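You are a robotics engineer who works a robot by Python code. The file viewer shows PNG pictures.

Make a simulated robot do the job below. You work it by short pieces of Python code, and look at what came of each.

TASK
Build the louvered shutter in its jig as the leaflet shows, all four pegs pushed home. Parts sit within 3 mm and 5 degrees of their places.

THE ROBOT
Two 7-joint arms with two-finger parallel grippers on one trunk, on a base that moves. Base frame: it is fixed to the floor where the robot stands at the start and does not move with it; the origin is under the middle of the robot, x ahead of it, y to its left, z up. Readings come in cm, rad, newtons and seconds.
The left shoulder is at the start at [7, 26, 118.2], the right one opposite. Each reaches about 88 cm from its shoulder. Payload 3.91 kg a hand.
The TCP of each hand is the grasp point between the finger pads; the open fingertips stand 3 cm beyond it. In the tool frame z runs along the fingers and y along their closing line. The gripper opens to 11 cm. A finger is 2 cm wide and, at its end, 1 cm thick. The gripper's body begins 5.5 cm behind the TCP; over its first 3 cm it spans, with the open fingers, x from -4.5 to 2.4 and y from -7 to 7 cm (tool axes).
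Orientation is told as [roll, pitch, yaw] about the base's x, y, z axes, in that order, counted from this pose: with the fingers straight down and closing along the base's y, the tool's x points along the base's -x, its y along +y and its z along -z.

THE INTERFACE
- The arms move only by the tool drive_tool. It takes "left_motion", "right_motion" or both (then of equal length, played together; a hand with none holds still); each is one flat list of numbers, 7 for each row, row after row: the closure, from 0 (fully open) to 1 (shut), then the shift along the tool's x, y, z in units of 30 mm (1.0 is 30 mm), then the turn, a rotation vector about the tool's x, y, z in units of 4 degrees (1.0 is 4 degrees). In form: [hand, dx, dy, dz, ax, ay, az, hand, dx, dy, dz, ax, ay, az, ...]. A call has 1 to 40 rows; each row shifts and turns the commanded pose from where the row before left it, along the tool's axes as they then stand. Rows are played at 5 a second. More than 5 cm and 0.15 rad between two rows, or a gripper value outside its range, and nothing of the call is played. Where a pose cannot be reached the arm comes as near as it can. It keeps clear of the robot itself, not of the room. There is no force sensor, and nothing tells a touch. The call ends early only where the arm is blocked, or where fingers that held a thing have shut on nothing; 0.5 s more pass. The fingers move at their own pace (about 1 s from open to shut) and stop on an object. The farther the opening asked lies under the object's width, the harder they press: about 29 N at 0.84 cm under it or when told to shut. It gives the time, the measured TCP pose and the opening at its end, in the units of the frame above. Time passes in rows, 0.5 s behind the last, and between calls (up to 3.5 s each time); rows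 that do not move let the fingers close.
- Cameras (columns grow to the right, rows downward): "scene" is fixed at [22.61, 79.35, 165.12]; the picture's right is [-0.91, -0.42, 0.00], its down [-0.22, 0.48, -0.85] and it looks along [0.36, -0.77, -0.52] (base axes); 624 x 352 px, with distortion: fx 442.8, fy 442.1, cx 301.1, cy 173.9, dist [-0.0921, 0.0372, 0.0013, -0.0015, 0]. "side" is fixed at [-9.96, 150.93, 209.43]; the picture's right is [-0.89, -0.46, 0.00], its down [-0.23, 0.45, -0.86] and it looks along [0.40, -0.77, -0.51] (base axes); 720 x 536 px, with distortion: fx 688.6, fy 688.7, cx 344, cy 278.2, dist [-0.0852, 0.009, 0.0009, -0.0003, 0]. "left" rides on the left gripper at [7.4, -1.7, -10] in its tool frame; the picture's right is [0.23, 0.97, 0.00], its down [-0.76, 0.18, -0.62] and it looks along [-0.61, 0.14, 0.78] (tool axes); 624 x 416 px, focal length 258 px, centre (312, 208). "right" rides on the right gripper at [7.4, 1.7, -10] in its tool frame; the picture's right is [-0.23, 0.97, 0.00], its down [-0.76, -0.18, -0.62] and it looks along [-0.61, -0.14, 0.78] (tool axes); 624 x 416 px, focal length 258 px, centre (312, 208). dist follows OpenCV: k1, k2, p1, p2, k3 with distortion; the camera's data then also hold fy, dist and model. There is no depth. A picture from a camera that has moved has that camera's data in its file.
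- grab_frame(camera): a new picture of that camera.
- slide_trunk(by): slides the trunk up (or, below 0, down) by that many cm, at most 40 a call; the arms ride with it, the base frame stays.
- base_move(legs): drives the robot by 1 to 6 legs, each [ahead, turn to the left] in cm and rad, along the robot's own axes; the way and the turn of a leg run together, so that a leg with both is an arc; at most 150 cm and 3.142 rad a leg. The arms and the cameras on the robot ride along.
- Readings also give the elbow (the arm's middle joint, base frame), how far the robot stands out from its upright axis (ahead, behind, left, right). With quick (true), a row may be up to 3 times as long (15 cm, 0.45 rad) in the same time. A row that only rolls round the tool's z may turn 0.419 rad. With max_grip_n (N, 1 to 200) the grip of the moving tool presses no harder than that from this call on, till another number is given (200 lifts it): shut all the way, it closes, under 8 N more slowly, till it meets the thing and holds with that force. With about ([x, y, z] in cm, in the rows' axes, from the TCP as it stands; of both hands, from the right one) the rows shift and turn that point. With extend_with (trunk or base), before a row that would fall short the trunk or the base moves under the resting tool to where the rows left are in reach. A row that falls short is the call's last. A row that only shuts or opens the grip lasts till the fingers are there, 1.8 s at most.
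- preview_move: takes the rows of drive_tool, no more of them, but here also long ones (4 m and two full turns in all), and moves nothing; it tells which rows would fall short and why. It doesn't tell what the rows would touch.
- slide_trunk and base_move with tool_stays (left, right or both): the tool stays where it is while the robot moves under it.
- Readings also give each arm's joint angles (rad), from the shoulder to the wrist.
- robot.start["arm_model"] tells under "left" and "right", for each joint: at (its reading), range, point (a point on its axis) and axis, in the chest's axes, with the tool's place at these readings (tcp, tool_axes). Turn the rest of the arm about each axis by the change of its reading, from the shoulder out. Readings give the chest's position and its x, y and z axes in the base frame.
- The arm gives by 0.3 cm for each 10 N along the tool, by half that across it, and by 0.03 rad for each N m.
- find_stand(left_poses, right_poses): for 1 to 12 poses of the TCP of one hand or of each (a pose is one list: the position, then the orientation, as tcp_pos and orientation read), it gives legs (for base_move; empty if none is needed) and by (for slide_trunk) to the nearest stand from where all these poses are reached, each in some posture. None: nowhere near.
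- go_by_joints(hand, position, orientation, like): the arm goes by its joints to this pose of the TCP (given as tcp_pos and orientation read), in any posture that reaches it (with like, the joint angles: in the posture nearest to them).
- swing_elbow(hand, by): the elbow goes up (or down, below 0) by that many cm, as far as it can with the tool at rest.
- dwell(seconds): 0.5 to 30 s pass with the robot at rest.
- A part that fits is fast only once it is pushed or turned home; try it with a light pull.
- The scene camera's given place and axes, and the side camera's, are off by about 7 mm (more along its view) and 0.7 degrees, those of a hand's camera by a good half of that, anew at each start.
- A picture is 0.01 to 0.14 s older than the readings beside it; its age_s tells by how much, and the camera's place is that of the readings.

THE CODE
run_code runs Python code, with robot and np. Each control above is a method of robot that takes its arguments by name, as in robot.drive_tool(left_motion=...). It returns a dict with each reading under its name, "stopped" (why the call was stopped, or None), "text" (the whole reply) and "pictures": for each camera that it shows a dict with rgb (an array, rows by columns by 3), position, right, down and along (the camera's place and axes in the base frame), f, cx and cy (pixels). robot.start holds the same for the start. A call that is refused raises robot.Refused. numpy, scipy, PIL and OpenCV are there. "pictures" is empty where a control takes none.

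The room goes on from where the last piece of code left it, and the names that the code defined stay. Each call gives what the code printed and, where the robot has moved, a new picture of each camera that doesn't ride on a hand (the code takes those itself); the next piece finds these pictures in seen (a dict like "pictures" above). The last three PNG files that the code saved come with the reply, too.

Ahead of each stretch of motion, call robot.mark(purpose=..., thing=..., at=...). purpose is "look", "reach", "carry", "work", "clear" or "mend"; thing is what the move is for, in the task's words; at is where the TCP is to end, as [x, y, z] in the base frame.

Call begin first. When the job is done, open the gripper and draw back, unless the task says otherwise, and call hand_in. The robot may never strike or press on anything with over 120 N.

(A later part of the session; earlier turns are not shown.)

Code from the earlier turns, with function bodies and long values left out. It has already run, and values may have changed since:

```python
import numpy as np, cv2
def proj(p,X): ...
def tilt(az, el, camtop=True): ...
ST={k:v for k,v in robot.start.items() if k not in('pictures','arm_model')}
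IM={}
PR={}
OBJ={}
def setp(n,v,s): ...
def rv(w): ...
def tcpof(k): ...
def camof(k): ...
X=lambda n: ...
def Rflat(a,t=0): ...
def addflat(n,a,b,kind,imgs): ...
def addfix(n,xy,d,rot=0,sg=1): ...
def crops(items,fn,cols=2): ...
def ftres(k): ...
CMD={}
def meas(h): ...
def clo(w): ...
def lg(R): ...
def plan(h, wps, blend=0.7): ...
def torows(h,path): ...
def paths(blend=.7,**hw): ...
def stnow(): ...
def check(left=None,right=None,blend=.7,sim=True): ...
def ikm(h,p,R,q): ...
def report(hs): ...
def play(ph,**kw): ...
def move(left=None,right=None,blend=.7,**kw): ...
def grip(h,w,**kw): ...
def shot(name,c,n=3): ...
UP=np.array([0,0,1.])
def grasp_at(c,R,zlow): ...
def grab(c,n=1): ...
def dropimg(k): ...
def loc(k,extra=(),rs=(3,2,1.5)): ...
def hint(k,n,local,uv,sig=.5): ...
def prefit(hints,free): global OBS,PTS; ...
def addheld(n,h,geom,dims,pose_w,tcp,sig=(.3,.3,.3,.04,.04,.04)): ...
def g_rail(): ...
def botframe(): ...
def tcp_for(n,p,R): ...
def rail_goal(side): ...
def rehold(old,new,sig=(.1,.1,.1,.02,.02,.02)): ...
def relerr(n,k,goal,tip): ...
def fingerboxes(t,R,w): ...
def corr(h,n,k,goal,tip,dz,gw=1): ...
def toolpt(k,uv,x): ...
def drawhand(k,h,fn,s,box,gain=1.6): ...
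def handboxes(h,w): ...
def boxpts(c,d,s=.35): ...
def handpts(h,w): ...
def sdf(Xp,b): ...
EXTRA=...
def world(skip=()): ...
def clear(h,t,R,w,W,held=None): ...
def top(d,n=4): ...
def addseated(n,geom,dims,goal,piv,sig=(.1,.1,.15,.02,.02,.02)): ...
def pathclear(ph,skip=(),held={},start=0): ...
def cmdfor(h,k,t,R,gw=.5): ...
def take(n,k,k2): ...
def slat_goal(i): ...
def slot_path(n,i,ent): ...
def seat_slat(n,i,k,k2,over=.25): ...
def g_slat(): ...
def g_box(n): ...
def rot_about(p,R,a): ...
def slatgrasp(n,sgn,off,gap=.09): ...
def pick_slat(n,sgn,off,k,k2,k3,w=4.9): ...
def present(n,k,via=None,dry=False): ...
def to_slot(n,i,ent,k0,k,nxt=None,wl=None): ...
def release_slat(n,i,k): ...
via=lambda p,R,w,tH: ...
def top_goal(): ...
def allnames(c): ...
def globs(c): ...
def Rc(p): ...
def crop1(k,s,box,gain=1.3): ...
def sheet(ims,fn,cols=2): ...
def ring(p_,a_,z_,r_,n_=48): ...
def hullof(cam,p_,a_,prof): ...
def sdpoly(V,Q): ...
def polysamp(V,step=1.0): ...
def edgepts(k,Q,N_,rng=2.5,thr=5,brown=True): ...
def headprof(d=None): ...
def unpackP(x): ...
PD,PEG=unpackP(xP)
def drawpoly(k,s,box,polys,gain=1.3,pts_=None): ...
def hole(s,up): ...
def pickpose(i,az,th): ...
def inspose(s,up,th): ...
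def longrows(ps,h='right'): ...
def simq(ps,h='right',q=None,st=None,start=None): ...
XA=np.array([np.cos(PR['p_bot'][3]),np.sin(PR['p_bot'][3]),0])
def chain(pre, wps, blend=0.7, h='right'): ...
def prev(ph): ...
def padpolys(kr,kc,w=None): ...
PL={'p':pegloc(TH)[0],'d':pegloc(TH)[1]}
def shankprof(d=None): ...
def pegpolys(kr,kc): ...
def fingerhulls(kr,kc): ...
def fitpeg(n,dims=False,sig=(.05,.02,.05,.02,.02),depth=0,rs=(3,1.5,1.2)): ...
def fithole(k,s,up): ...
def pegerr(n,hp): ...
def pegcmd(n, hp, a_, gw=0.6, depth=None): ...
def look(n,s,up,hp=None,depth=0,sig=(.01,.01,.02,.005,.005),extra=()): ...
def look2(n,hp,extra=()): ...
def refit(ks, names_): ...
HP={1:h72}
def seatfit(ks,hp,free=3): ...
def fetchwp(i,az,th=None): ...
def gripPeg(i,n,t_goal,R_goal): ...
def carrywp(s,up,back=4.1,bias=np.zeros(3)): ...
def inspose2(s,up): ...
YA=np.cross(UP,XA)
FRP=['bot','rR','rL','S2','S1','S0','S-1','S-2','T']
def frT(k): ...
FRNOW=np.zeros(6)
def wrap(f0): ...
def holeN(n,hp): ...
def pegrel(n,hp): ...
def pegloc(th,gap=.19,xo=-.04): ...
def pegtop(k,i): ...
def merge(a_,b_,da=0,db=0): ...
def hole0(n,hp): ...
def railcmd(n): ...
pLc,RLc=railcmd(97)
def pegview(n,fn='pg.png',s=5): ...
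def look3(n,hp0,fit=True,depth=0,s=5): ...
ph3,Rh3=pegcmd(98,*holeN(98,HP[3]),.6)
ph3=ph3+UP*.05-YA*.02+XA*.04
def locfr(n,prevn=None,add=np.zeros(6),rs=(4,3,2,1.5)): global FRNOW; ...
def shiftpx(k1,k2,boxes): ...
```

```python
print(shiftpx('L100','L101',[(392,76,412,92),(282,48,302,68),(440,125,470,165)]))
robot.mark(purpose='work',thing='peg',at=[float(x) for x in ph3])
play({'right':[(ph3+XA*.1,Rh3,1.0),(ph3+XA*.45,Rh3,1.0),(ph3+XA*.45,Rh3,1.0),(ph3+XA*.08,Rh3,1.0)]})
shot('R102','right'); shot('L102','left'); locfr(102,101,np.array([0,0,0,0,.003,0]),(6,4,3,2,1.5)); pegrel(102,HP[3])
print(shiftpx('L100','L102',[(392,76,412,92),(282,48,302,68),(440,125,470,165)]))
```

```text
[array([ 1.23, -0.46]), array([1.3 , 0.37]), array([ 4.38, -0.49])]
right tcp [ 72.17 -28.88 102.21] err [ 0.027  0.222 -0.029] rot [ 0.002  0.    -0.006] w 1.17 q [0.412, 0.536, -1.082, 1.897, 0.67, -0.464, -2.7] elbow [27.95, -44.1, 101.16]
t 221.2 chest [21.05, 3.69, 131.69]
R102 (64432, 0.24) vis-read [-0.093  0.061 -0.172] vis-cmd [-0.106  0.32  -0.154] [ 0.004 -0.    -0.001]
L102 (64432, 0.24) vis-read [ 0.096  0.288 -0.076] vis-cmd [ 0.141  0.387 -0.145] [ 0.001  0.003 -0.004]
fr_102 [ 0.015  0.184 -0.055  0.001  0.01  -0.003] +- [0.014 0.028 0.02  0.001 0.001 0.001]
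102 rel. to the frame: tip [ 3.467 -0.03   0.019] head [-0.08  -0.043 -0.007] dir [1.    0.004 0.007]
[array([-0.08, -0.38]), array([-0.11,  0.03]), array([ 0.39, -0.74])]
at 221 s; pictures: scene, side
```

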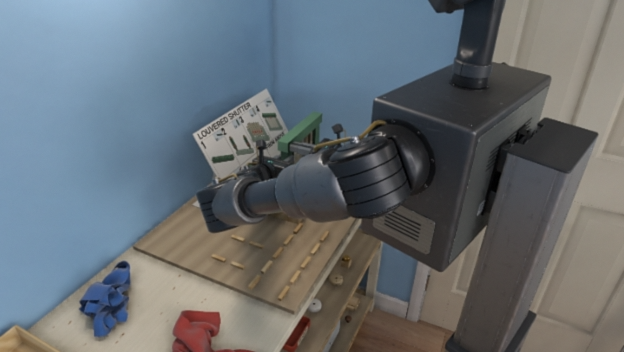

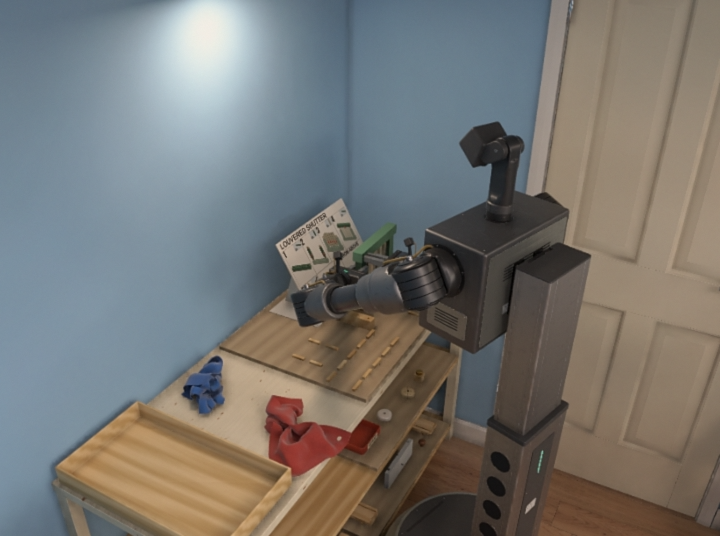

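```python
robot.mark(purpose='clear',thing='peg',at=[float(x) for x in ph3])
play({'right':[(*CMD['right'],clo(2.5))],'left':[(*CMD['left'],clo(4.6))]})
shot('R103','right'); shot('L103','left'); locfr(103,99,np.zeros(6),(6,4,3,2,1.5))
EXTRA['pin3']=[(HP[3]-XA*.65,botframe()[1],np.array([1.3,1.3,1.3]))]
PEG[4]=pegtop('R96',4)
for az in (-30,-15,-2):
    for th in (0,-4,-8):
        t_,R_=pickpose(4,az,th); print(az,th,top(clear('right',t_,R_,2.5,world(('hold','peg4')))))
t4,R4_=pickpose(4,-12,-4.)
p_,R_=CMD['right']; w_=lg(R4_@R_.T)
wpR=[(p_-XA*3,R_,None,1.8),(np.array([67,-24,100]),rv(w_*.4)@R_,None,4),(np.array([70.5,-18,96]),rv(w_*.78)@R_,None,4.2),(t4+UP*3.6,R4_,None,3.5),(t4+UP*.6,R4_,None,1.3)]
pl,Rl=CMD['left']; PARK=(np.array([72,-2.5,100.5]),tilt(-88,6))
wpL=[(pl-Rl[:,2]*6,Rl,None,2.8),(*PARK,None,4.2)]
ph=merge(paths(right=wpR)['right'],paths(left=wpL)['left'],0,0)
for a,b2 in zip(ph['right'],ph['left']): print(a[0],b2[0],top(clear('right',a[0],a[1],2.5,world()))[:2])
pathclear(ph,start=2); prev(ph)
simq([w[:2] for w in wpR]); simq([w[:2] for w in wpL],'left')
sheet([drawpoly('R103',7,(235,100,375,212),[hullof(camof('R103'),holeN(103,HP[3])[0],-XA,headprof()[j:]) for j in (0,2)],1.5),crop1('L103',1.6,(0,0,624,416))],'pg.png')
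```

```text
right tcp [ 72.18 -28.91 102.19] err [ 0.037  0.192 -0.049] rot [0.002 0.    0.002] w 2.52 q [0.414, 0.538, -1.082, 1.897, 0.67, -0.464, -2.7] elbow [27.89, -44.4, 101.2]
left tcp [ 77.02 -27.29  97.77] err [ 0.046 -0.073 -0.001] rot [-0.005  0.002 -0.   ] w 4.66 q [1.04, 0.164, -1.658, 1.072, 0.124, 0.333, -2.019] elbow [67.69, 18.41, 112.57]
t 222.1 chest [21.04, 3.68, 131.7]
R103 (65587, 0.239) vis-read [-0.207 -0.176 -0.02 ] vis-cmd [-0.212  0.072 -0.023] [0.003 0.001 0.002]
L103 (65587, 0.239) vis-read [-0.039  0.129  0.081] vis-cmd [-0.016  0.091 -0.045] [-0.004  0.002 -0.004]
fr_103 [-0.016 -0.029  0.077  0.     0.004 -0.003] +- [0.01  0.026 0.015 0.001 0.001 0.001]
peg 4 offset [-0.027  0.018]
-30 0 [('foot', 3.12), ('T', 3.19), ('board', 3.78), ('rL', 4.02)]
-30 -4 [('foot', 3.26), ('T', 3.63), ('board', 3.78), ('rL', 4.25)]
-30 -8 [('foot', 3.4), ('board', 3.78), ('T', 4.06), ('rL', 4.53)]
-15 0 [('foot', 3.24), ('leaf', 3.42), ('T', 3.58), ('board', 3.78)]
-15 -4 [('foot', 3.37), ('T', 3.57), ('board', 3.78), ('rL', 4.47)]
-15 -8 [('foot', 3.51), ('T', 3.71), ('board', 3.78), ('rL', 4.47)]
-2 0 [('leaf', 2.79), ('foot', 3.42), ('T', 3.7), ('board', 3.78)]
-2 -4 [('foot', 3.55), ('T', 3.7), ('board', 3.78), ('leaf', 3.91)]
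-2 -8 [('foot', 3.68), ('T', 3.7), ('board', 3.78), ('rL', 4.48)]
[ 72.008 -29.098 102.239] [ 76.98 -27.01  97.8 ] [('T', 0.15), ('pin3', 0.4)]
[ 71.154 -29.067 102.237] [ 77.013 -25.787  97.972] [('pin3', 0.41), ('T', 1.0)]
[ 69.748 -28.849 102.158] [ 77.033 -23.255  98.322] [('pin3', 1.19), ('T', 2.39)]
[ 68.832 -28.142 101.85 ] [ 76.664 -20.011  98.718] [('pin3', 1.92), ('T', 3.26)]
[ 68.337 -27.124 101.396] [ 75.789 -16.365  99.101] [('pin3', 2.41), ('T', 3.74)]
[ 67.887 -26.073 100.926] [ 74.691 -12.338  99.508] [('pin3', 2.99), ('T', 4.28)]
[ 67.457 -25.017 100.45 ] [73.589 -8.308 99.914] [('pin3', 3.84), ('T', 4.91)]
[ 67.327 -23.894  99.872] [ 72.594  -4.67  100.281] [('pin3', 4.84), ('T', 5.51)]
[ 67.81  -22.634  99.086] [ 72.09   -2.828 100.467] [('rL', 5.84), ('pin3', 5.87)]
[ 68.529 -21.378  98.252] [ 72.   -2.5 100.5] [('rL', 5.99), ('T', 6.65)]
[ 69.303 -20.053  97.368] [ 72.   -2.5 100.5] [('rL', 6.47), ('pin3', 7.07)]
[ 70.267 -18.813  96.49 ] [ 72.   -2.5 100.5] [('T', 5.64), ('pin3', 6.32)]
[ 72.286 -18.045  95.643] [ 72.   -2.5 100.5] [('T', 4.62), ('pin3', 5.26)]
[ 75.42  -17.786  94.827] [ 72.   -2.5 100.5] [('T', 3.24), ('rL', 4.05)]
[ 78.213 -17.663  93.932] [ 72.   -2.5 100.5] [('peg4', 2.69), ('T', 3.41)]
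[ 79.34  -17.614  92.796] [ 72.   -2.5 100.5] [('peg4', 1.53), ('hold', 2.72)]
[ 79.441 -17.609  91.624] [ 72.   -2.5 100.5] [('peg4', 0.55), ('hold', 1.55)]
[ 79.441 -17.609  90.985] [ 72.   -2.5 100.5] [('peg4', 0.47), ('hold', 0.92)]
[ 79.441 -17.609  90.881] [ 72.   -2.5 100.5] [('peg4', 0.47), ('hold', 0.81)]
right clear [('peg4', (0.47, 17)), ('hold', (0.81, 18)), ('pin3', (1.19, 2)), ('T', (2.39, 2)), ('S2', (2.8, 2))]
left clear [('rL', (1.45, 2)), ('T', (2.02, 2)), ('pin3', (3.16, 2)), ('S2', (5.18, 2)), ('peg4', (6.38, 2))]
hands apart [ 2.3  2.3  2.4  3.5  5.7  8.5 11.  12.2 12.  10.6  9.   7.5  6.4  6.6  6.4  6.6  6.6  6.6  6.6]
right hand would fall short: row 17, 18 (row 17: the arm would meet the robot's body; short by 1.2 cm and 0.0 rad; the last pose is in reach with the trunk moved by -15.0 cm; with extend_with the robot looks for a place from which the rows are in reach)
    [ 69.1 -29.  102.2] [ 0.55  0.64 -1.41  1.97  0.94 -0.51 -2.68] e0.000 m0.33 elb [ 29. -48. 105.] wr [ 43. -30.  99.]
    [ 67 -24 100] [ 0.86  0.62 -1.37  2.16 -0.28 -1.32 -1.56] e0.000 m0.31 elb [ 37. -50. 111.] wr [ 49. -30. 112.]
    [ 70.5 -18.   96. ] [ 0.36 -0.22 -0.26  1.78 -0.57 -1.83 -2.46] e0.000 m0.17 elb [ 37. -20.  98.] wr [ 58. -21. 109.]
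    [ 79.4 -17.6  93.9] [ 0.9  -0.29 -0.05  0.77 -1.21 -1.73 -1.81] e0.000 m0.08 elb [ 52. -23. 112.] wr [ 75. -24. 112.]
    [ 79.4 -17.6  90.9] [ 1.01 -0.2  -0.4   0.57 -1.28 -1.34 -1.59] e0.000 m0.13 elb [ 53. -25. 115.] wr [ 76. -25. 112.]
    [ 77.1 -21.3  98.6] [ 1.03  0.34 -1.62  1.28  0.09  0.3  -2.06] e0.000 m0.66 elb [ 69.  25. 113.] wr [ 76.   5. 103.]
    [ 72.   -2.5 100.5] [ 0.79  0.85 -1.44  1.84  0.06  0.23 -2.22] e0.000 m0.67 elb [ 63.  45. 113.] wr [ 70.  24. 104.]
at 222 s; pictures: scene, side, pg.png
```

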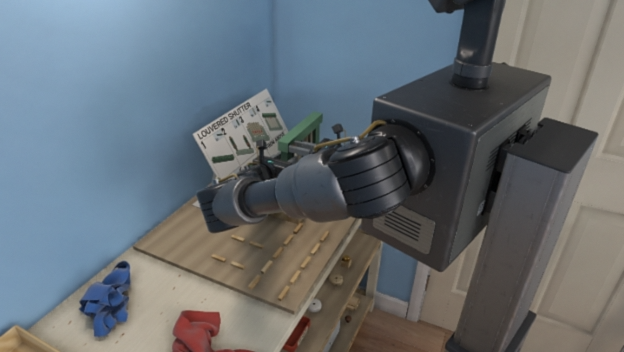

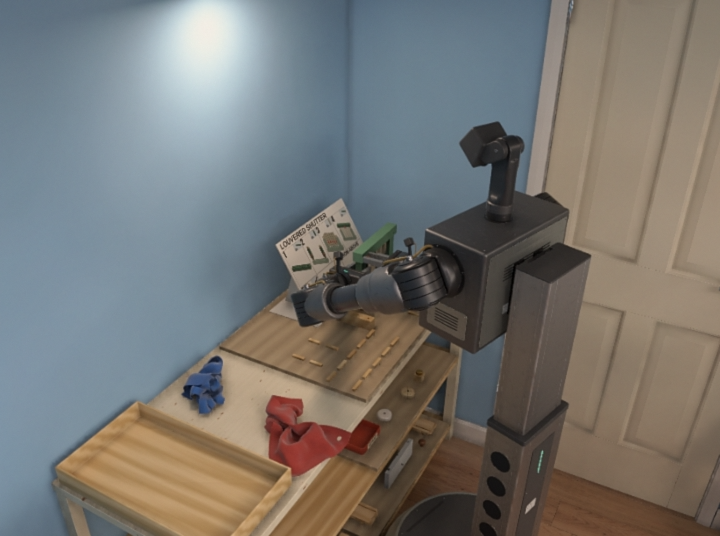

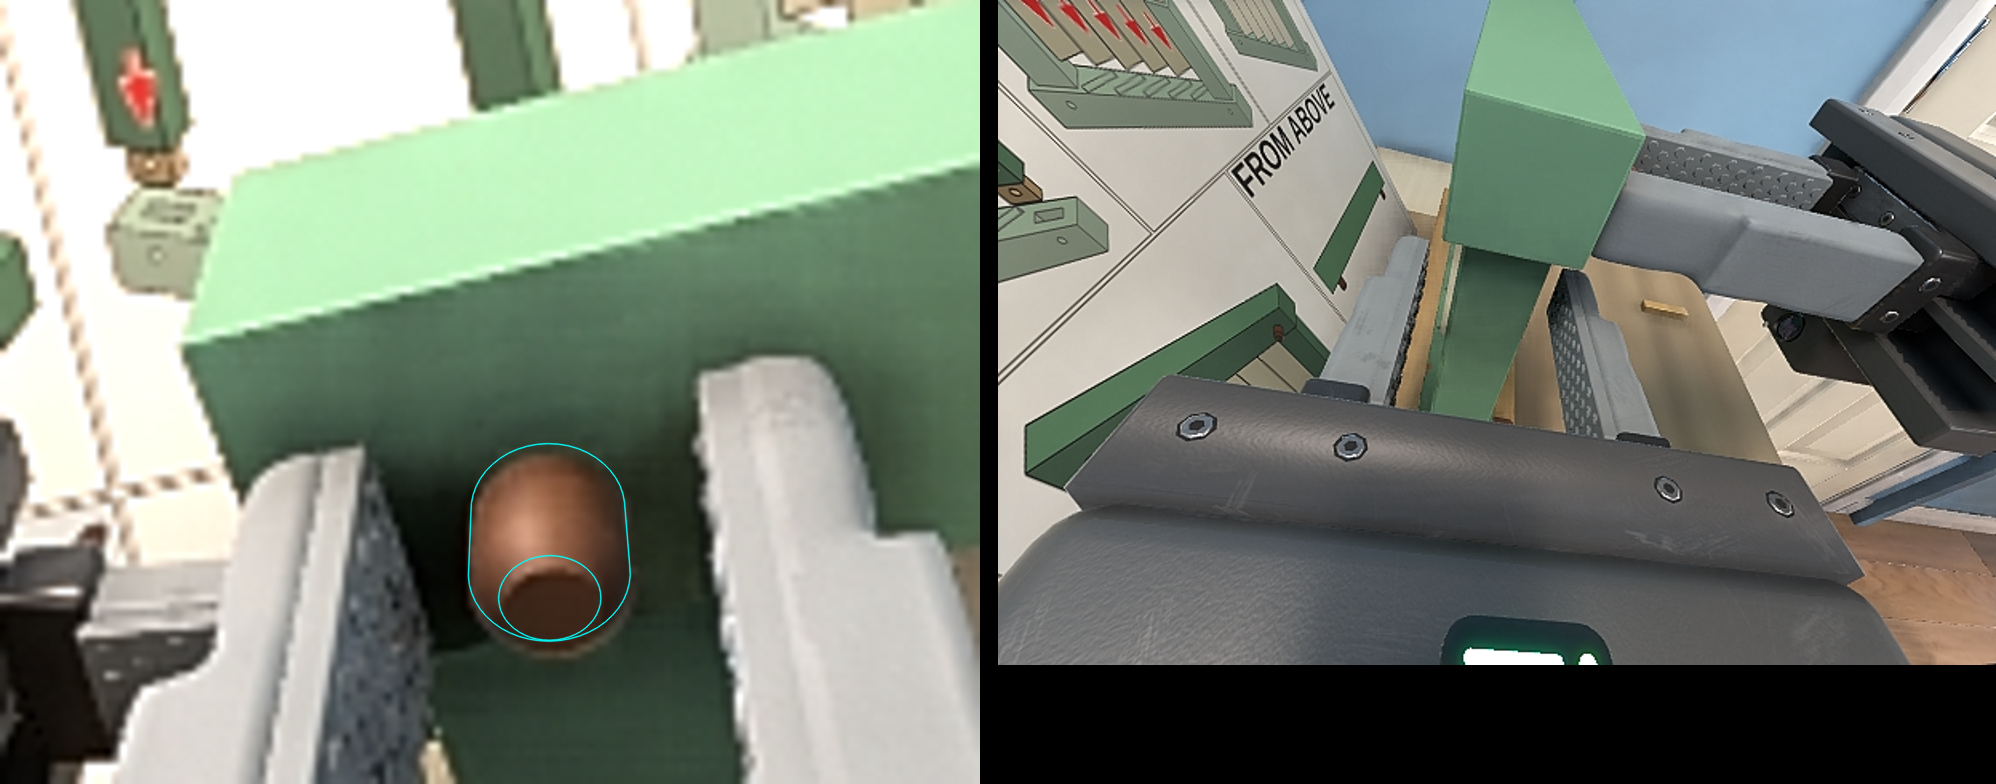

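```python
def j7probe(ph):
    v=ph['right']; p_,R_=v[-1][:2]; ex=[(p_,R_@rv([0,0,-.2*j]),v[-1][2]) for j in range(1,41-len(v))][:15]
    q_={'right':v+ex}
    if 'left' in ph: q_['left']=ph['left']+[ph['left'][-1]]*len(ex)
    print(len(v),end=' '); prev(q_)
cands={}
for a1,a2,az in ((20,25,10),(35,35,20),(45,45,40)):
    t4,R4_=pickpose(4,az,-3.)
    wpR=[(p_0-XA*3,R_0,None,1.8) for p_0,R_0 in [CMD['right']]]+[(np.array([67,-24,100]),tilt(a1,32),None,4),(np.array([70.5,-18,96]),tilt(a2,68),None,4.2),(t4+UP*3.6,R4_,None,3.5),(t4+UP*.6,R4_,None,1.3)]
    ph=merge(paths(right=wpR)['right'],paths(left=wpL)['left'],0,0); cands[a1]=(ph,t4,R4_)
    print('==',a1,a2,az); pathclear(ph,start=2); j7probe(ph); simq([w[:2] for w in wpR])
```

```text
== 20 25 10
right clear [('peg4', (0.48, 19)), ('hold', (0.81, 20)), ('pin3', (1.14, 2)), ('T', (2.31, 2)), ('S2', (2.7, 2))]
left clear [('rL', (1.45, 2)), ('T', (2.02, 2)), ('pin3', (3.16, 2)), ('S2', (5.18, 2)), ('peg4', (6.38, 2))]
hands apart [ 2.3  2.3  2.4  3.6  5.7  8.3 11.1 13.7 14.5 13.8 12.1 10.3  8.6  7.5  7.2  6.9  7.3  7.4  7.4  7.4  7.4]
21 right hand would fall short: row 34, 35, 36 (row 34: joint 3, 7 at its end (1 is at the shoulder); short by 0.2 cm and 0.209 rad; the last pose is in reach with the trunk moved by -15.0 cm; with extend_with the robot looks for a place from which the rows are in reach)
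    [ 69.1 -29.  102.2] [ 0.55  0.64 -1.41  1.97  0.94 -0.51 -2.68] e0.000 m0.33 elb [ 29. -48. 105.] wr [ 43. -30.  99.]
    [ 67 -24 100] [ 0.79  0.77 -1.23  2.11 -0.33 -0.76 -1.88] e0.000 m0.40 elb [ 32. -53. 112.] wr [ 48. -36. 112.]
    [ 70.5 -18.   96. ] [ 1.42  0.3  -1.73  1.71 -1.05 -0.39 -1.02] e0.000 m0.41 elb [ 51. -43. 126.] wr [ 64. -24. 121.]
    [ 79.5 -17.7  93.9] [ 1.46 -0.17 -1.92  0.72 -1.22  0.15 -1.13] e0.000 m0.23 elb [ 57. -26. 127.] wr [ 77. -17. 120.]
    [ 79.5 -17.7  90.9] [ 1.39 -0.21 -1.91  0.59 -1.21  0.12 -1.21] e0.000 m0.20 elb [ 56. -25. 124.] wr [ 78. -17. 118.]
== 35 35 20
right clear [('peg4', (0.39, 21)), ('hold', (0.81, 22)), ('pin3', (1.06, 2)), ('T', (2.21, 17)), ('S2', (2.62, 2))]
left clear [('rL', (1.45, 2)), ('T', (2.02, 2)), ('pin3', (3.16, 2)), ('S2', (5.18, 2)), ('peg4', (6.38, 2))]
hands apart [ 2.3  2.3  2.4  3.7  6.   8.9 11.8 14.5 15.5 15.  14.1 13.2 12.4 10.8  9.   7.7  7.4  6.9  7.3  7.5  7.5  7.5  7.5]
23 right hand would fall short: row 35, 36, 37, 38 (row 35: joint 3, 7 at its end (1 is at the shoulder); short by 0.1 cm and 0.192 rad; the last pose is in reach with the trunk moved by -15.0 cm; with extend_with the robot looks for a place from which the rows are in reach)
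    [ 69.1 -29.  102.2] [ 0.55  0.64 -1.41  1.97  0.94 -0.51 -2.68] e0.000 m0.33 elb [ 29. -48. 105.] wr [ 43. -30.  99.]
    [ 67 -24 100] [ 0.85  0.81 -1.23  2.02 -0.45 -0.42 -1.94] e0.000 m0.44 elb [ 32. -54. 114.] wr [ 50. -39. 113.]
    [ 70.5 -18.   96. ] [ 1.4   0.33 -1.71  1.69 -1.03 -0.32 -1.24] e0.000 m0.43 elb [ 51. -44. 125.] wr [ 64. -25. 121.]
    [ 79.5 -17.7  93.9] [ 1.47 -0.17 -1.93  0.72 -1.21  0.17 -1.3 ] e0.000 m0.23 elb [ 57. -26. 127.] wr [ 77. -17. 120.]
    [ 79.5 -17.7  90.9] [ 1.39 -0.2  -1.92  0.6  -1.2   0.15 -1.38] e0.000 m0.20 elb [ 56. -25. 124.] wr [ 78. -17. 117.]
== 45 45 40
right clear [('peg4', (0.31, 21)), ('hold', (0.81, 22)), ('pin3', (1.12, 2)), ('T', (1.94, 17)), ('S2', (2.67, 2))]
left clear [('rL', (1.45, 2)), ('T', (2.02, 2)), ('pin3', (3.16, 2)), ('S2', (5.18, 2)), ('peg4', (6.38, 2))]
hands apart [ 2.3  2.3  2.4  3.7  6.1  9.  12.  14.8 15.8 15.4 14.7 13.9 13.  12.2 11.3  9.4  8.   7.5  7.1  7.2  7.2  7.3  7.3]
23 right hand would fall short: row 33, 34, 35, 36, 37, 38 (row 33: joint 3, 7 at its end (1 is at the shoulder); short by 0.2 cm and 0.14 rad; the last pose is in reach with the trunk moved by -15.0 cm; with extend_with the robot looks for a place from which the rows are in reach)
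    [ 69.1 -29.  102.2] [ 0.55  0.64 -1.41  1.97  0.94 -0.51 -2.68] e0.000 m0.33 elb [ 29. -48. 105.] wr [ 43. -30.  99.]
    [ 67 -24 100] [ 0.92  0.82 -1.28  1.94 -0.5  -0.2  -2.  ] e0.000 m0.45 elb [ 33. -55. 116.] wr [ 52. -41. 114.]
    [ 70.5 -18.   96. ] [ 1.4   0.34 -1.7   1.66 -1.01 -0.24 -1.45] e0.000 m0.45 elb [ 50. -44. 125.] wr [ 65. -26. 121.]
    [ 79.5 -17.7  93.9] [ 1.48 -0.17 -1.97  0.72 -1.19  0.22 -1.64] e0.000 m0.23 elb [ 57. -26. 127.] wr [ 77. -17. 120.]
    [ 79.5 -17.7  90.9] [ 1.41 -0.21 -1.98  0.61 -1.17  0.22 -1.7 ] e0.000 m0.19 elb [ 57. -25. 125.] wr [ 78. -17. 117.]
at 222 s; pictures: scene, side
```

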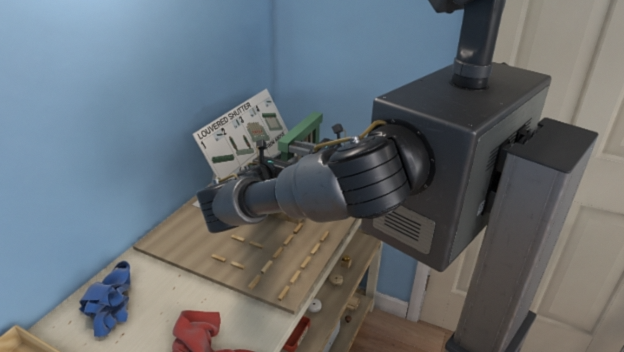

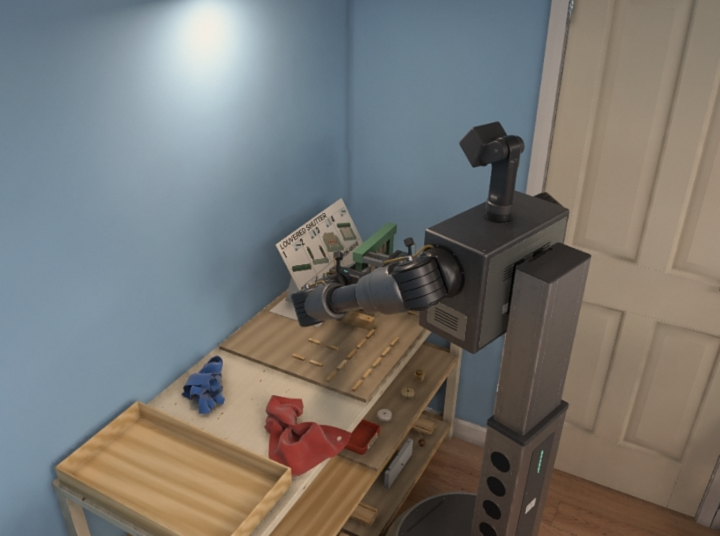

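```python
t4,R4_=pickpose(4,10,-3.)
p_0,R_0=CMD['right']
wpR=[(p_0-XA*3,R_0,None,1.8),(np.array([67,-24,100]),tilt(25,32),None,4),(np.array([70.5,-18,96]),tilt(26,68),None,4.2),(t4+UP*3.8,R4_,None,3.5),(t4+UP*.6-YA*.1-XA*.08,R4_,None,1.3)]
ph=merge(paths(right=wpR)['right'],paths(left=wpL)['left'],0,0); c_=pathclear(ph,start=2)
txt=robot.preview_move(**{h+'_motion':[float(x) for x in np.ravel(torows(h,v))] for h,v in ph.items()})['text']; print(txt)
if txt.startswith('every row'):
    robot.mark(purpose='reach',thing='peg',at=[float(x) for x in t4])
    play(ph)
    shot('R104','right'); shot('L104','left'); locfr(104)
    PEG[4]=pegtop('R104',4); t_,R_=tcpof('R104'); print(R_.T@(PEG[4]-t_))
    sheet([drawpoly('R104',7,(235,100,375,212),[hullof(camof('R104'),PEG[4],UP,headprof()[j:]) for j in (0,2)]),crop1('L104',1.6,(0,0,624,416)),crop1('R104',1.6,(0,0,624,416))],'pg.png')
```

```text
right clear [('peg4', (0.44, 21)), ('hold', (0.81, 21)), ('pin3', (1.07, 2)), ('T', (2.25, 2)), ('S2', (2.63, 2))]
left clear [('rL', (1.45, 2)), ('T', (2.02, 2)), ('pin3', (3.16, 2)), ('S2', (5.18, 2)), ('peg4', (6.38, 2))]
hands apart [ 2.3  2.3  2.4  3.6  5.8  8.6 11.4 14.  14.9 14.3 13.3 11.7  9.9  8.2  7.3  7.   7.   7.3  7.4  7.4  7.4  7.4]
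every row is in reach
right tcp [ 79.5  -17.62  90.8 ] err [ 0.092  0.142 -0.067] rot [-0.003 -0.001 -0.003] w 2.52 q [1.361, -0.208, -1.78, 0.543, -1.26, 0.017, -1.293] elbow [56.18, -24.56, 123.42]
left tcp [ 71.94  -2.54 100.59] err [-0.06 -0.04  0.09] rot [ 0.002  0.    -0.002] w 4.66 q [0.972, 0.845, -1.73, 1.845, 0.258, 0.218, -2.149] elbow [65.72, 43.54, 116.06]
t 226.8 chest [21.02, 3.62, 131.65]
R104 (66587, 0.24) vis-read [0.059 0.104 0.046] vis-cmd [0.039 0.217 0.093] [-0.004 -0.003 -0.001]
L104 (66587, 0.24) vis-read [0.091 0.089 0.008] vis-cmd [0.067 0.112 0.076] [ 0.     0.003 -0.003]
fr_104 [-0.003  0.022  0.054 -0.007 -0.003 -0.005] +- [0.027 0.025 0.021 0.002 0.002 0.002]
peg 4 offset [0.008 0.004]
[-0.065  0.104  3.934]
at 227 s; pictures: scene, side, pg.png
```

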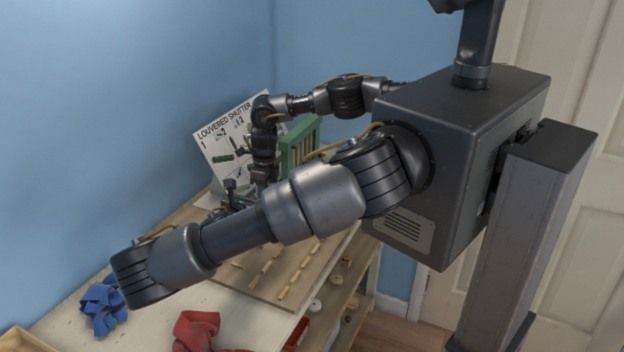

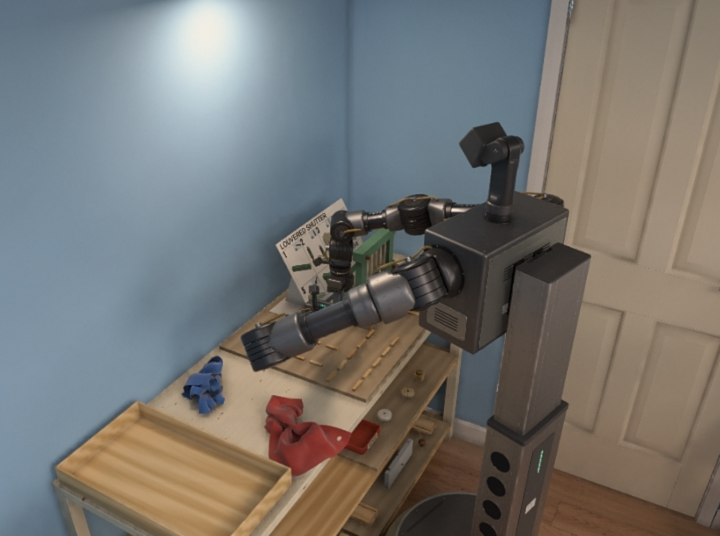

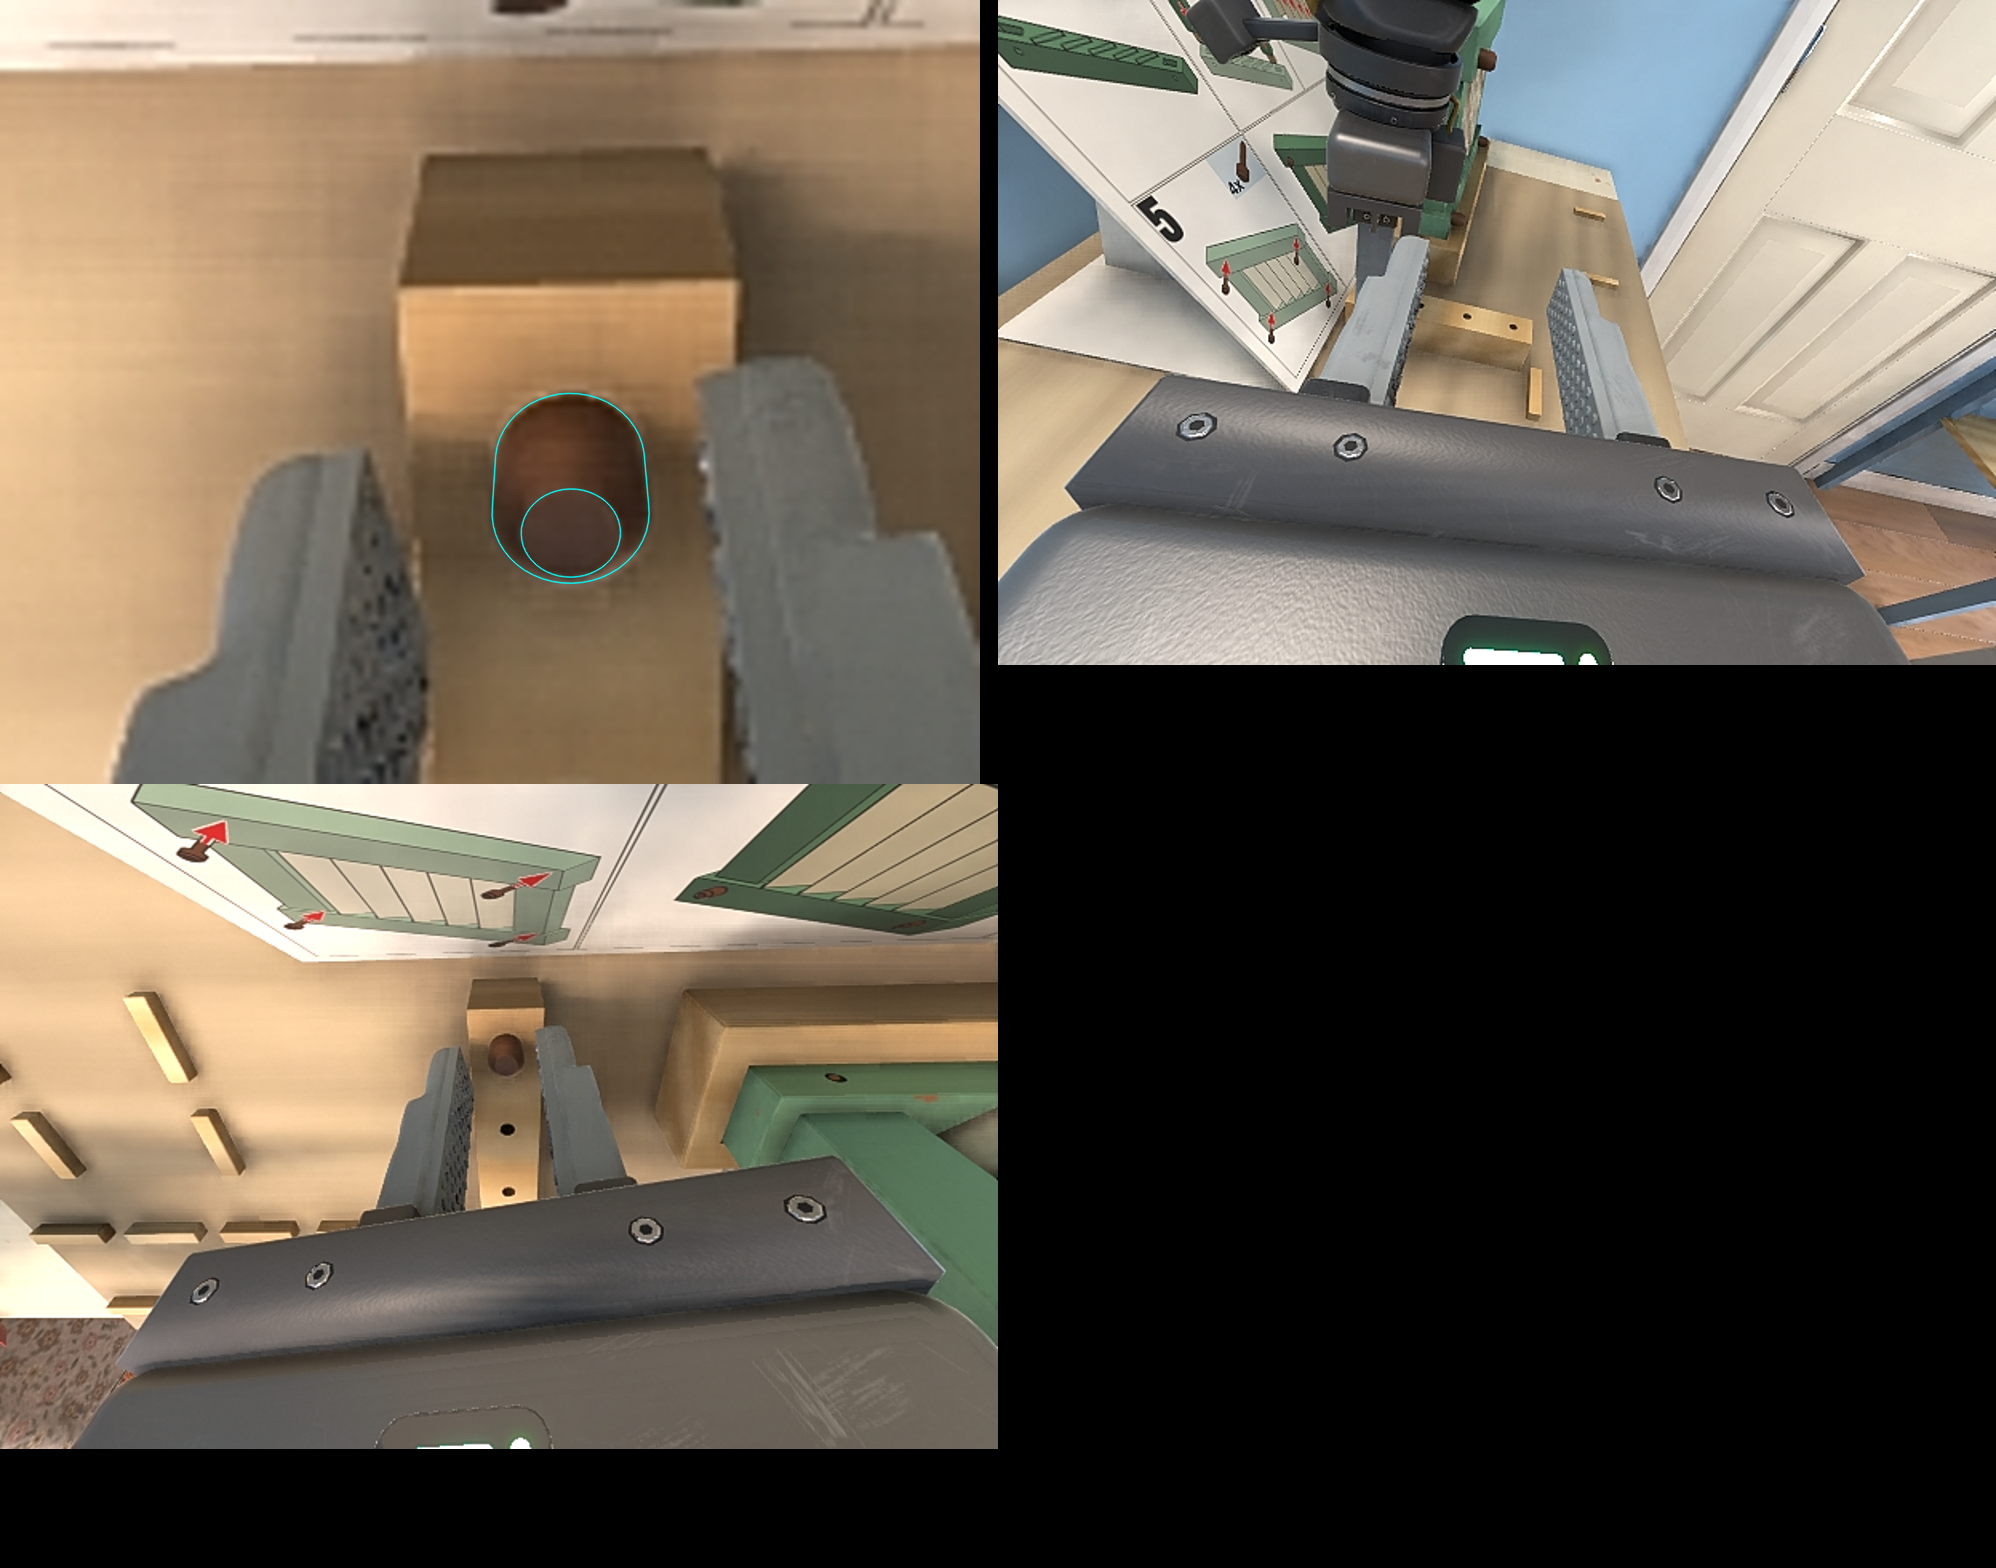

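```python
def headcrop(k,hp0,s=14,half=(24,20),gain=1.6,n=None):
    c=camof(k); hp=holeN(int(k[1:]),hp0)[0]; u_=np.ravel(proj(c,hp-XA*.5)).astype(int); bx=(u_[0]-half[0],u_[1]-half[1],u_[0]+half[0],u_[1]+half[1])
    return [drawpoly(k,s,bx,[hullof(c,hp,-XA,headprof())],gain),crop1(k,s,bx,gain)]
for i in (1,2,3): seatfit(['L104'],holeN(104,HP[i])[0])
sheet(headcrop('L104',HP[3])+[crop1('R104',14,(498,163,546,203),1.6)]+headcrop('L104',HP[1])+headcrop('L104',HP[2])[:1],'a.png',3)
t4,R4_=pickpose(4,10,-3.)
gripPeg(4,104,t4+UP*.02,R4_)
p_,R_=CMD['right']; FRNOW=np.zeros(6); ti,Ri=inspose2(-1,1); w_=lg(Ri@R_.T); th_=ti-XA*4.05
wpR=[(p_+UP*5,R_,None,1.8),(np.array([68.5,-19.5,97]),rv(w_*.18)@R_,None,4),(np.array([64.5,-33,100]),rv(w_*.52)@R_,None,4),(th_-XA*1.6+UP*.2,rv(w_*.96)@R_,None,3.5),(th_,Ri,None,1.0)]
pl,Rl=CMD['left']; tLc=pLc.copy()
wpL=[(tLc-RLc[:,2]*6.5,RLc,4.6,4),(tLc,RLc,4.6,2)]
ph=merge(paths(right=wpR)['right'],paths(left=wpL)['left'],0,10)
for a,b2 in zip(ph['right'],ph['left']): print(a[0],b2[0],top(clear('right',a[0],a[1],1.2,world(),'pegH'))[:2])
pathclear(ph,held={'right':'pegH'},start=4); prev(ph); simq([w[:2] for w in wpR])
```

```text
seat ['L104'] [-0.008  0.042 -0.008] [46]
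seat ['L104'] [-0.015  0.104 -0.103] [34]
seat ['L104'] [-0.002 -0.043  0.036] [65]
right tcp [ 79.53 -17.84  90.03] err [ 0.07   0.038 -0.164] rot [-0.004 -0.002 -0.004] w 1.17 q [1.349, -0.227, -1.803, 0.49, -1.244, 0.04, -1.319] elbow [56.38, -23.25, 122.89]
t 228.3 chest [21.01, 3.62, 131.65]
R105 (1116, 0.346) vis-read [0.028 0.087 0.137] vis-cmd [0.092 0.192 0.06 ] [-0.005 -0.005 -0.003]
L105 (1116, 0.346) vis-read [0.104 0.088 0.014] vis-cmd [0.065 0.106 0.082] [ 0.001  0.004 -0.002]
{'p': array([-0.111, -0.044,  3.223]), 'd': array([-0.056, -0.003,  0.998])}
[ 79.46  -17.878  90.31 ] [ 72.   -2.5 100.5] [('hold', -1.34), ('board', 0.08)]
[ 79.46  -17.878  91.059] [ 72.   -2.5 100.5] [('hold', -1.34), ('board', 0.83)]
[ 79.459 -17.878  92.555] [ 72.   -2.5 100.5] [('hold', -1.24), ('board', 2.33)]
[ 79.104 -17.931  94.246] [ 72.   -2.5 100.5] [('hold', 0.45), ('T', 2.84)]
[ 77.234 -18.208  95.403] [ 72.   -2.5 100.5] [('hold', 1.61), ('T', 2.53)]
[ 73.868 -18.709  96.115] [ 72.   -2.5 100.5] [('hold', 2.36), ('T', 2.65)]
[ 70.461 -19.518  96.733] [ 72.   -2.5 100.5] [('hold', 3.09), ('T', 3.78)]
[ 68.241 -21.354  97.372] [ 72.   -2.5 100.5] [('hold', 4.46), ('pin3', 5.24)]
[ 67.125 -24.144  98.032] [ 72.   -2.5 100.5] [('jig', 5.6), ('bot', 5.7)]
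[ 66.238 -27.133  98.696] [ 72.   -2.5 100.5] [('pin1', 5.4), ('rL', 5.47)]
[ 65.335 -30.276  99.388] [ 72.06   -2.713 100.479] [('S2', 5.49), ('rL', 5.65)]
[ 64.769 -33.227  99.964] [ 72.482  -4.21  100.329] [('S1', 5.5), ('S2', 5.5)]
[ 64.72  -36.114 100.399] [ 73.364  -7.341 100.017] [('S1', 4.92), ('S0', 5.14)]
[ 64.895 -38.974 100.772] [ 74.332 -10.778  99.674] [('S0', 4.19), ('S-1', 4.72)]
[ 65.083 -41.833 101.141] [ 75.304 -14.228  99.33 ] [('S-1', 3.58), ('T', 3.75)]
[ 65.272 -44.692 101.51 ] [ 76.287 -17.799  98.971] [('T', 2.84), ('S-2', 3.2)]
[ 65.495 -47.421 101.857] [ 76.937 -20.826  98.642] [('T', 2.29), ('rR', 2.92)]
[ 65.997 -49.283 102.049] [ 77.081 -22.923  98.374] [('T', 1.7), ('rR', 2.38)]
[ 66.716 -49.729 102.017] [ 77.043 -24.715  98.123] [('T', 0.97), ('rR', 1.76)]
[ 67.135 -49.754 101.966] [ 76.998 -26.334  97.896] [('T', 0.55), ('rR', 1.43)]
[ 67.202 -49.756 101.958] [ 76.977 -27.107  97.787] [('T', 0.49), ('rR', 1.38)]
[ 67.202 -49.756 101.958] [ 76.974 -27.217  97.771] [('T', 0.49), ('rR', 1.38)]
right clear [('T', (0.49, 20)), ('rR', (1.38, 20)), ('hold', (1.61, 4)), ('S-2', (3.2, 15)), ('rL', (3.42, 4))]
left clear [('rL', (1.09, 18)), ('S2', (1.58, 21)), ('T', (1.91, 21)), ('pin3', (2.64, 21)), ('S1', (4.46, 21))]
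hands apart [ 7.6  7.6  7.6  7.6  7.5  7.7  8.5 10.5 13.6 16.9 20.2 22.2 22.6 22.7 22.8 22.8 22.7 22.2 20.5 19.  18.3 18.2]
every row is in reach
    [ 79.5 -17.9  95.2] [ 1.5  -0.16 -1.94  0.77 -1.22  0.18 -1.09] e0.000 m0.22 elb [ 57. -27. 128.] wr [ 77. -17. 122.]
    [ 68.5 -19.5  97. ] [ 1.54  0.25 -1.88  1.8  -1.12 -0.4  -0.54] e0.000 m0.29 elb [ 53. -41. 130.] wr [ 63. -21. 123.]
    [ 64.5 -33.  100. ] [ 0.87  0.87 -1.2   2.17 -0.68 -0.95 -1.43] e0.000 m0.34 elb [ 30. -56. 116.] wr [ 48. -40. 116.]
    [ 65.6 -49.7 102.2] [ 0.55  1.06 -1.27  1.78  0.65 -0.16 -2.13] e0.000 m0.36 elb [ 20. -57. 114.] wr [ 39. -50. 102.]
    [ 67.2 -49.8 102. ] [ 0.56  1.   -1.28  1.7   0.7  -0.11 -2.13] e0.000 m0.76 elb [ 22. -56. 113.] wr [ 41. -50. 100.]
at 228 s; pictures: scene, side, pg.png
```

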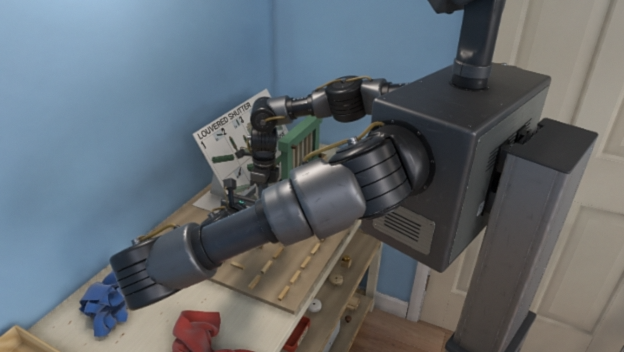

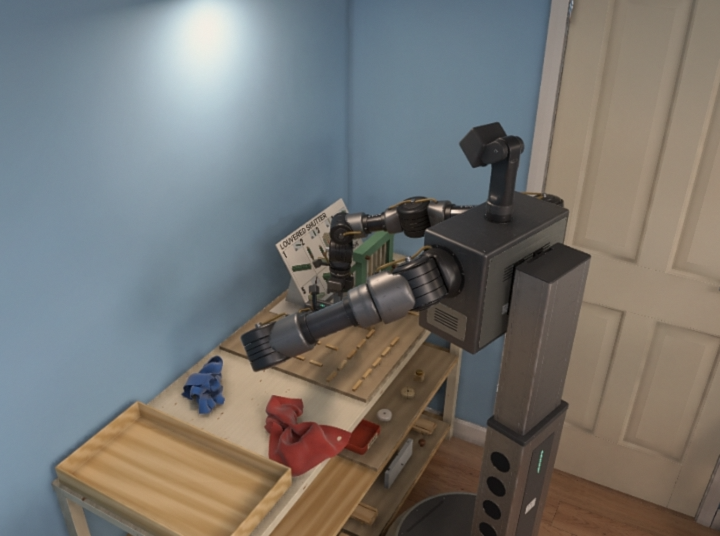

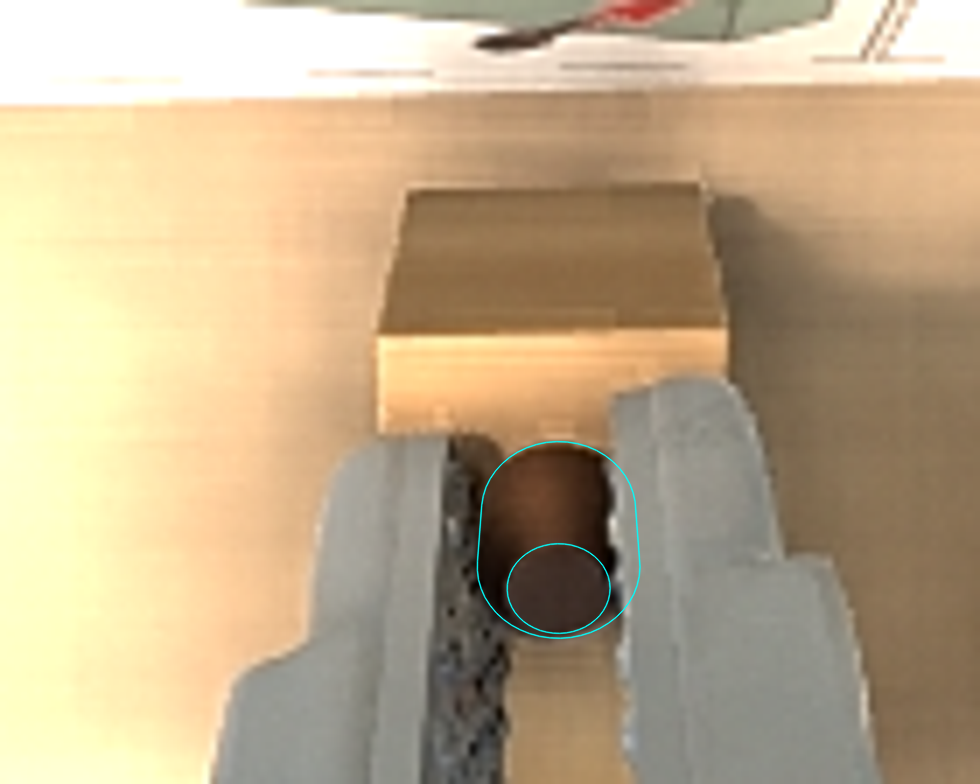

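```python
sheet(headcrop('L104',HP[3])+[crop1('R104',14,(498,163,546,203),1.6)]+headcrop('L104',HP[1])+headcrop('L104',HP[2])[:1],'heads104.png',3)
PL['p'][2]-=.04
wpR[0]=(p_+UP*5.4,R_,None,1.8)
ph=merge(paths(right=wpR)['right'],paths(left=wpL)['left'],0,9)
c_=pathclear(ph,held={'right':'pegH'},start=4)
robot.mark(purpose='carry',thing='peg',at=[float(x) for x in ti])
play(ph)
shot('R106','right'); shot('L106','left'); locfr(106,None,rs=(6,4,3,2,1.5))
fitpeg(106,False,(.04,.015,.03,.012,.012)); h106=fithole('R106',-1,1); HP[4]=hole0(106,h106); pegrel(106,HP[4]); pegview(106,'pg106.png',12)
crops([('R106',1.6,(0,0,624,416),True,1.2),('L106',1.6,(0,0,624,416),True,1.2)],'a106.png',2)
railcmd(106)
```

```text
right clear [('T', (0.53, 20)), ('rR', (1.41, 20)), ('hold', (1.82, 4)), ('S-2', (3.27, 15)), ('rL', (3.44, 4))]
left clear [('rL', (1.09, 17)), ('S2', (1.58, 20)), ('T', (1.91, 20)), ('pin3', (2.64, 20)), ('S1', (4.46, 20))]
hands apart [ 7.6  7.6  7.6  7.6  7.5  7.6  8.3 10.2 13.2 16.4 18.7 19.4 19.8 20.2 19.8 19.9 20.7 20.6 19.3 18.3 18.2]
right tcp [ 67.28 -49.79 102.02] err [ 0.078 -0.034  0.062] rot [-0.002 -0.004  0.002] w 1.17 q [0.695, 1.011, -1.503, 1.686, 0.813, -0.136, -2.082] elbow [23.15, -56.64, 114.44]
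left tcp [ 77.14 -27.26  97.88] err [ 0.166 -0.043  0.109] rot [-0.006  0.001  0.003] w 4.66 q [1.042, 0.164, -1.669, 1.072, 0.136, 0.33, -2.012] elbow [67.77, 18.53, 112.82]
t 233.0 chest [20.97, 3.6, 131.76]
R106 (67044, 0.24) vis-read [-0.197  0.034 -0.132] vis-cmd [-0.184  0.048 -0.096] [ 0.    -0.001 -0.003]
L106 (67044, 0.24) vis-read [-0.105  0.115  0.045] vis-cmd [0.09  0.115 0.066] [-0.006 -0.     0.002]
fr_106 [-0.314 -0.104  0.116 -0.003  0.006 -0.022] +- [0.013 0.017 0.016 0.001 0.001 0.001]
peg {'p': array([-0.047, -0.01 ,  3.065]), 'd': array([-0.061,  0.   ,  0.998])} [38, 37, 25] 0.13752089030327852 
hole R106 dy dz r [-0.055 -0.009  0.297]
106 rel. to the frame: tip [-0.395  0.093 -0.231] head [-3.941  0.024 -0.207] dir [ 1.     0.019 -0.007]
rail off 0.12287653520765533 rot [ 0.     0.008 -0.023]
at 233 s; pictures: scene, side, pg106.png, a106.png
```

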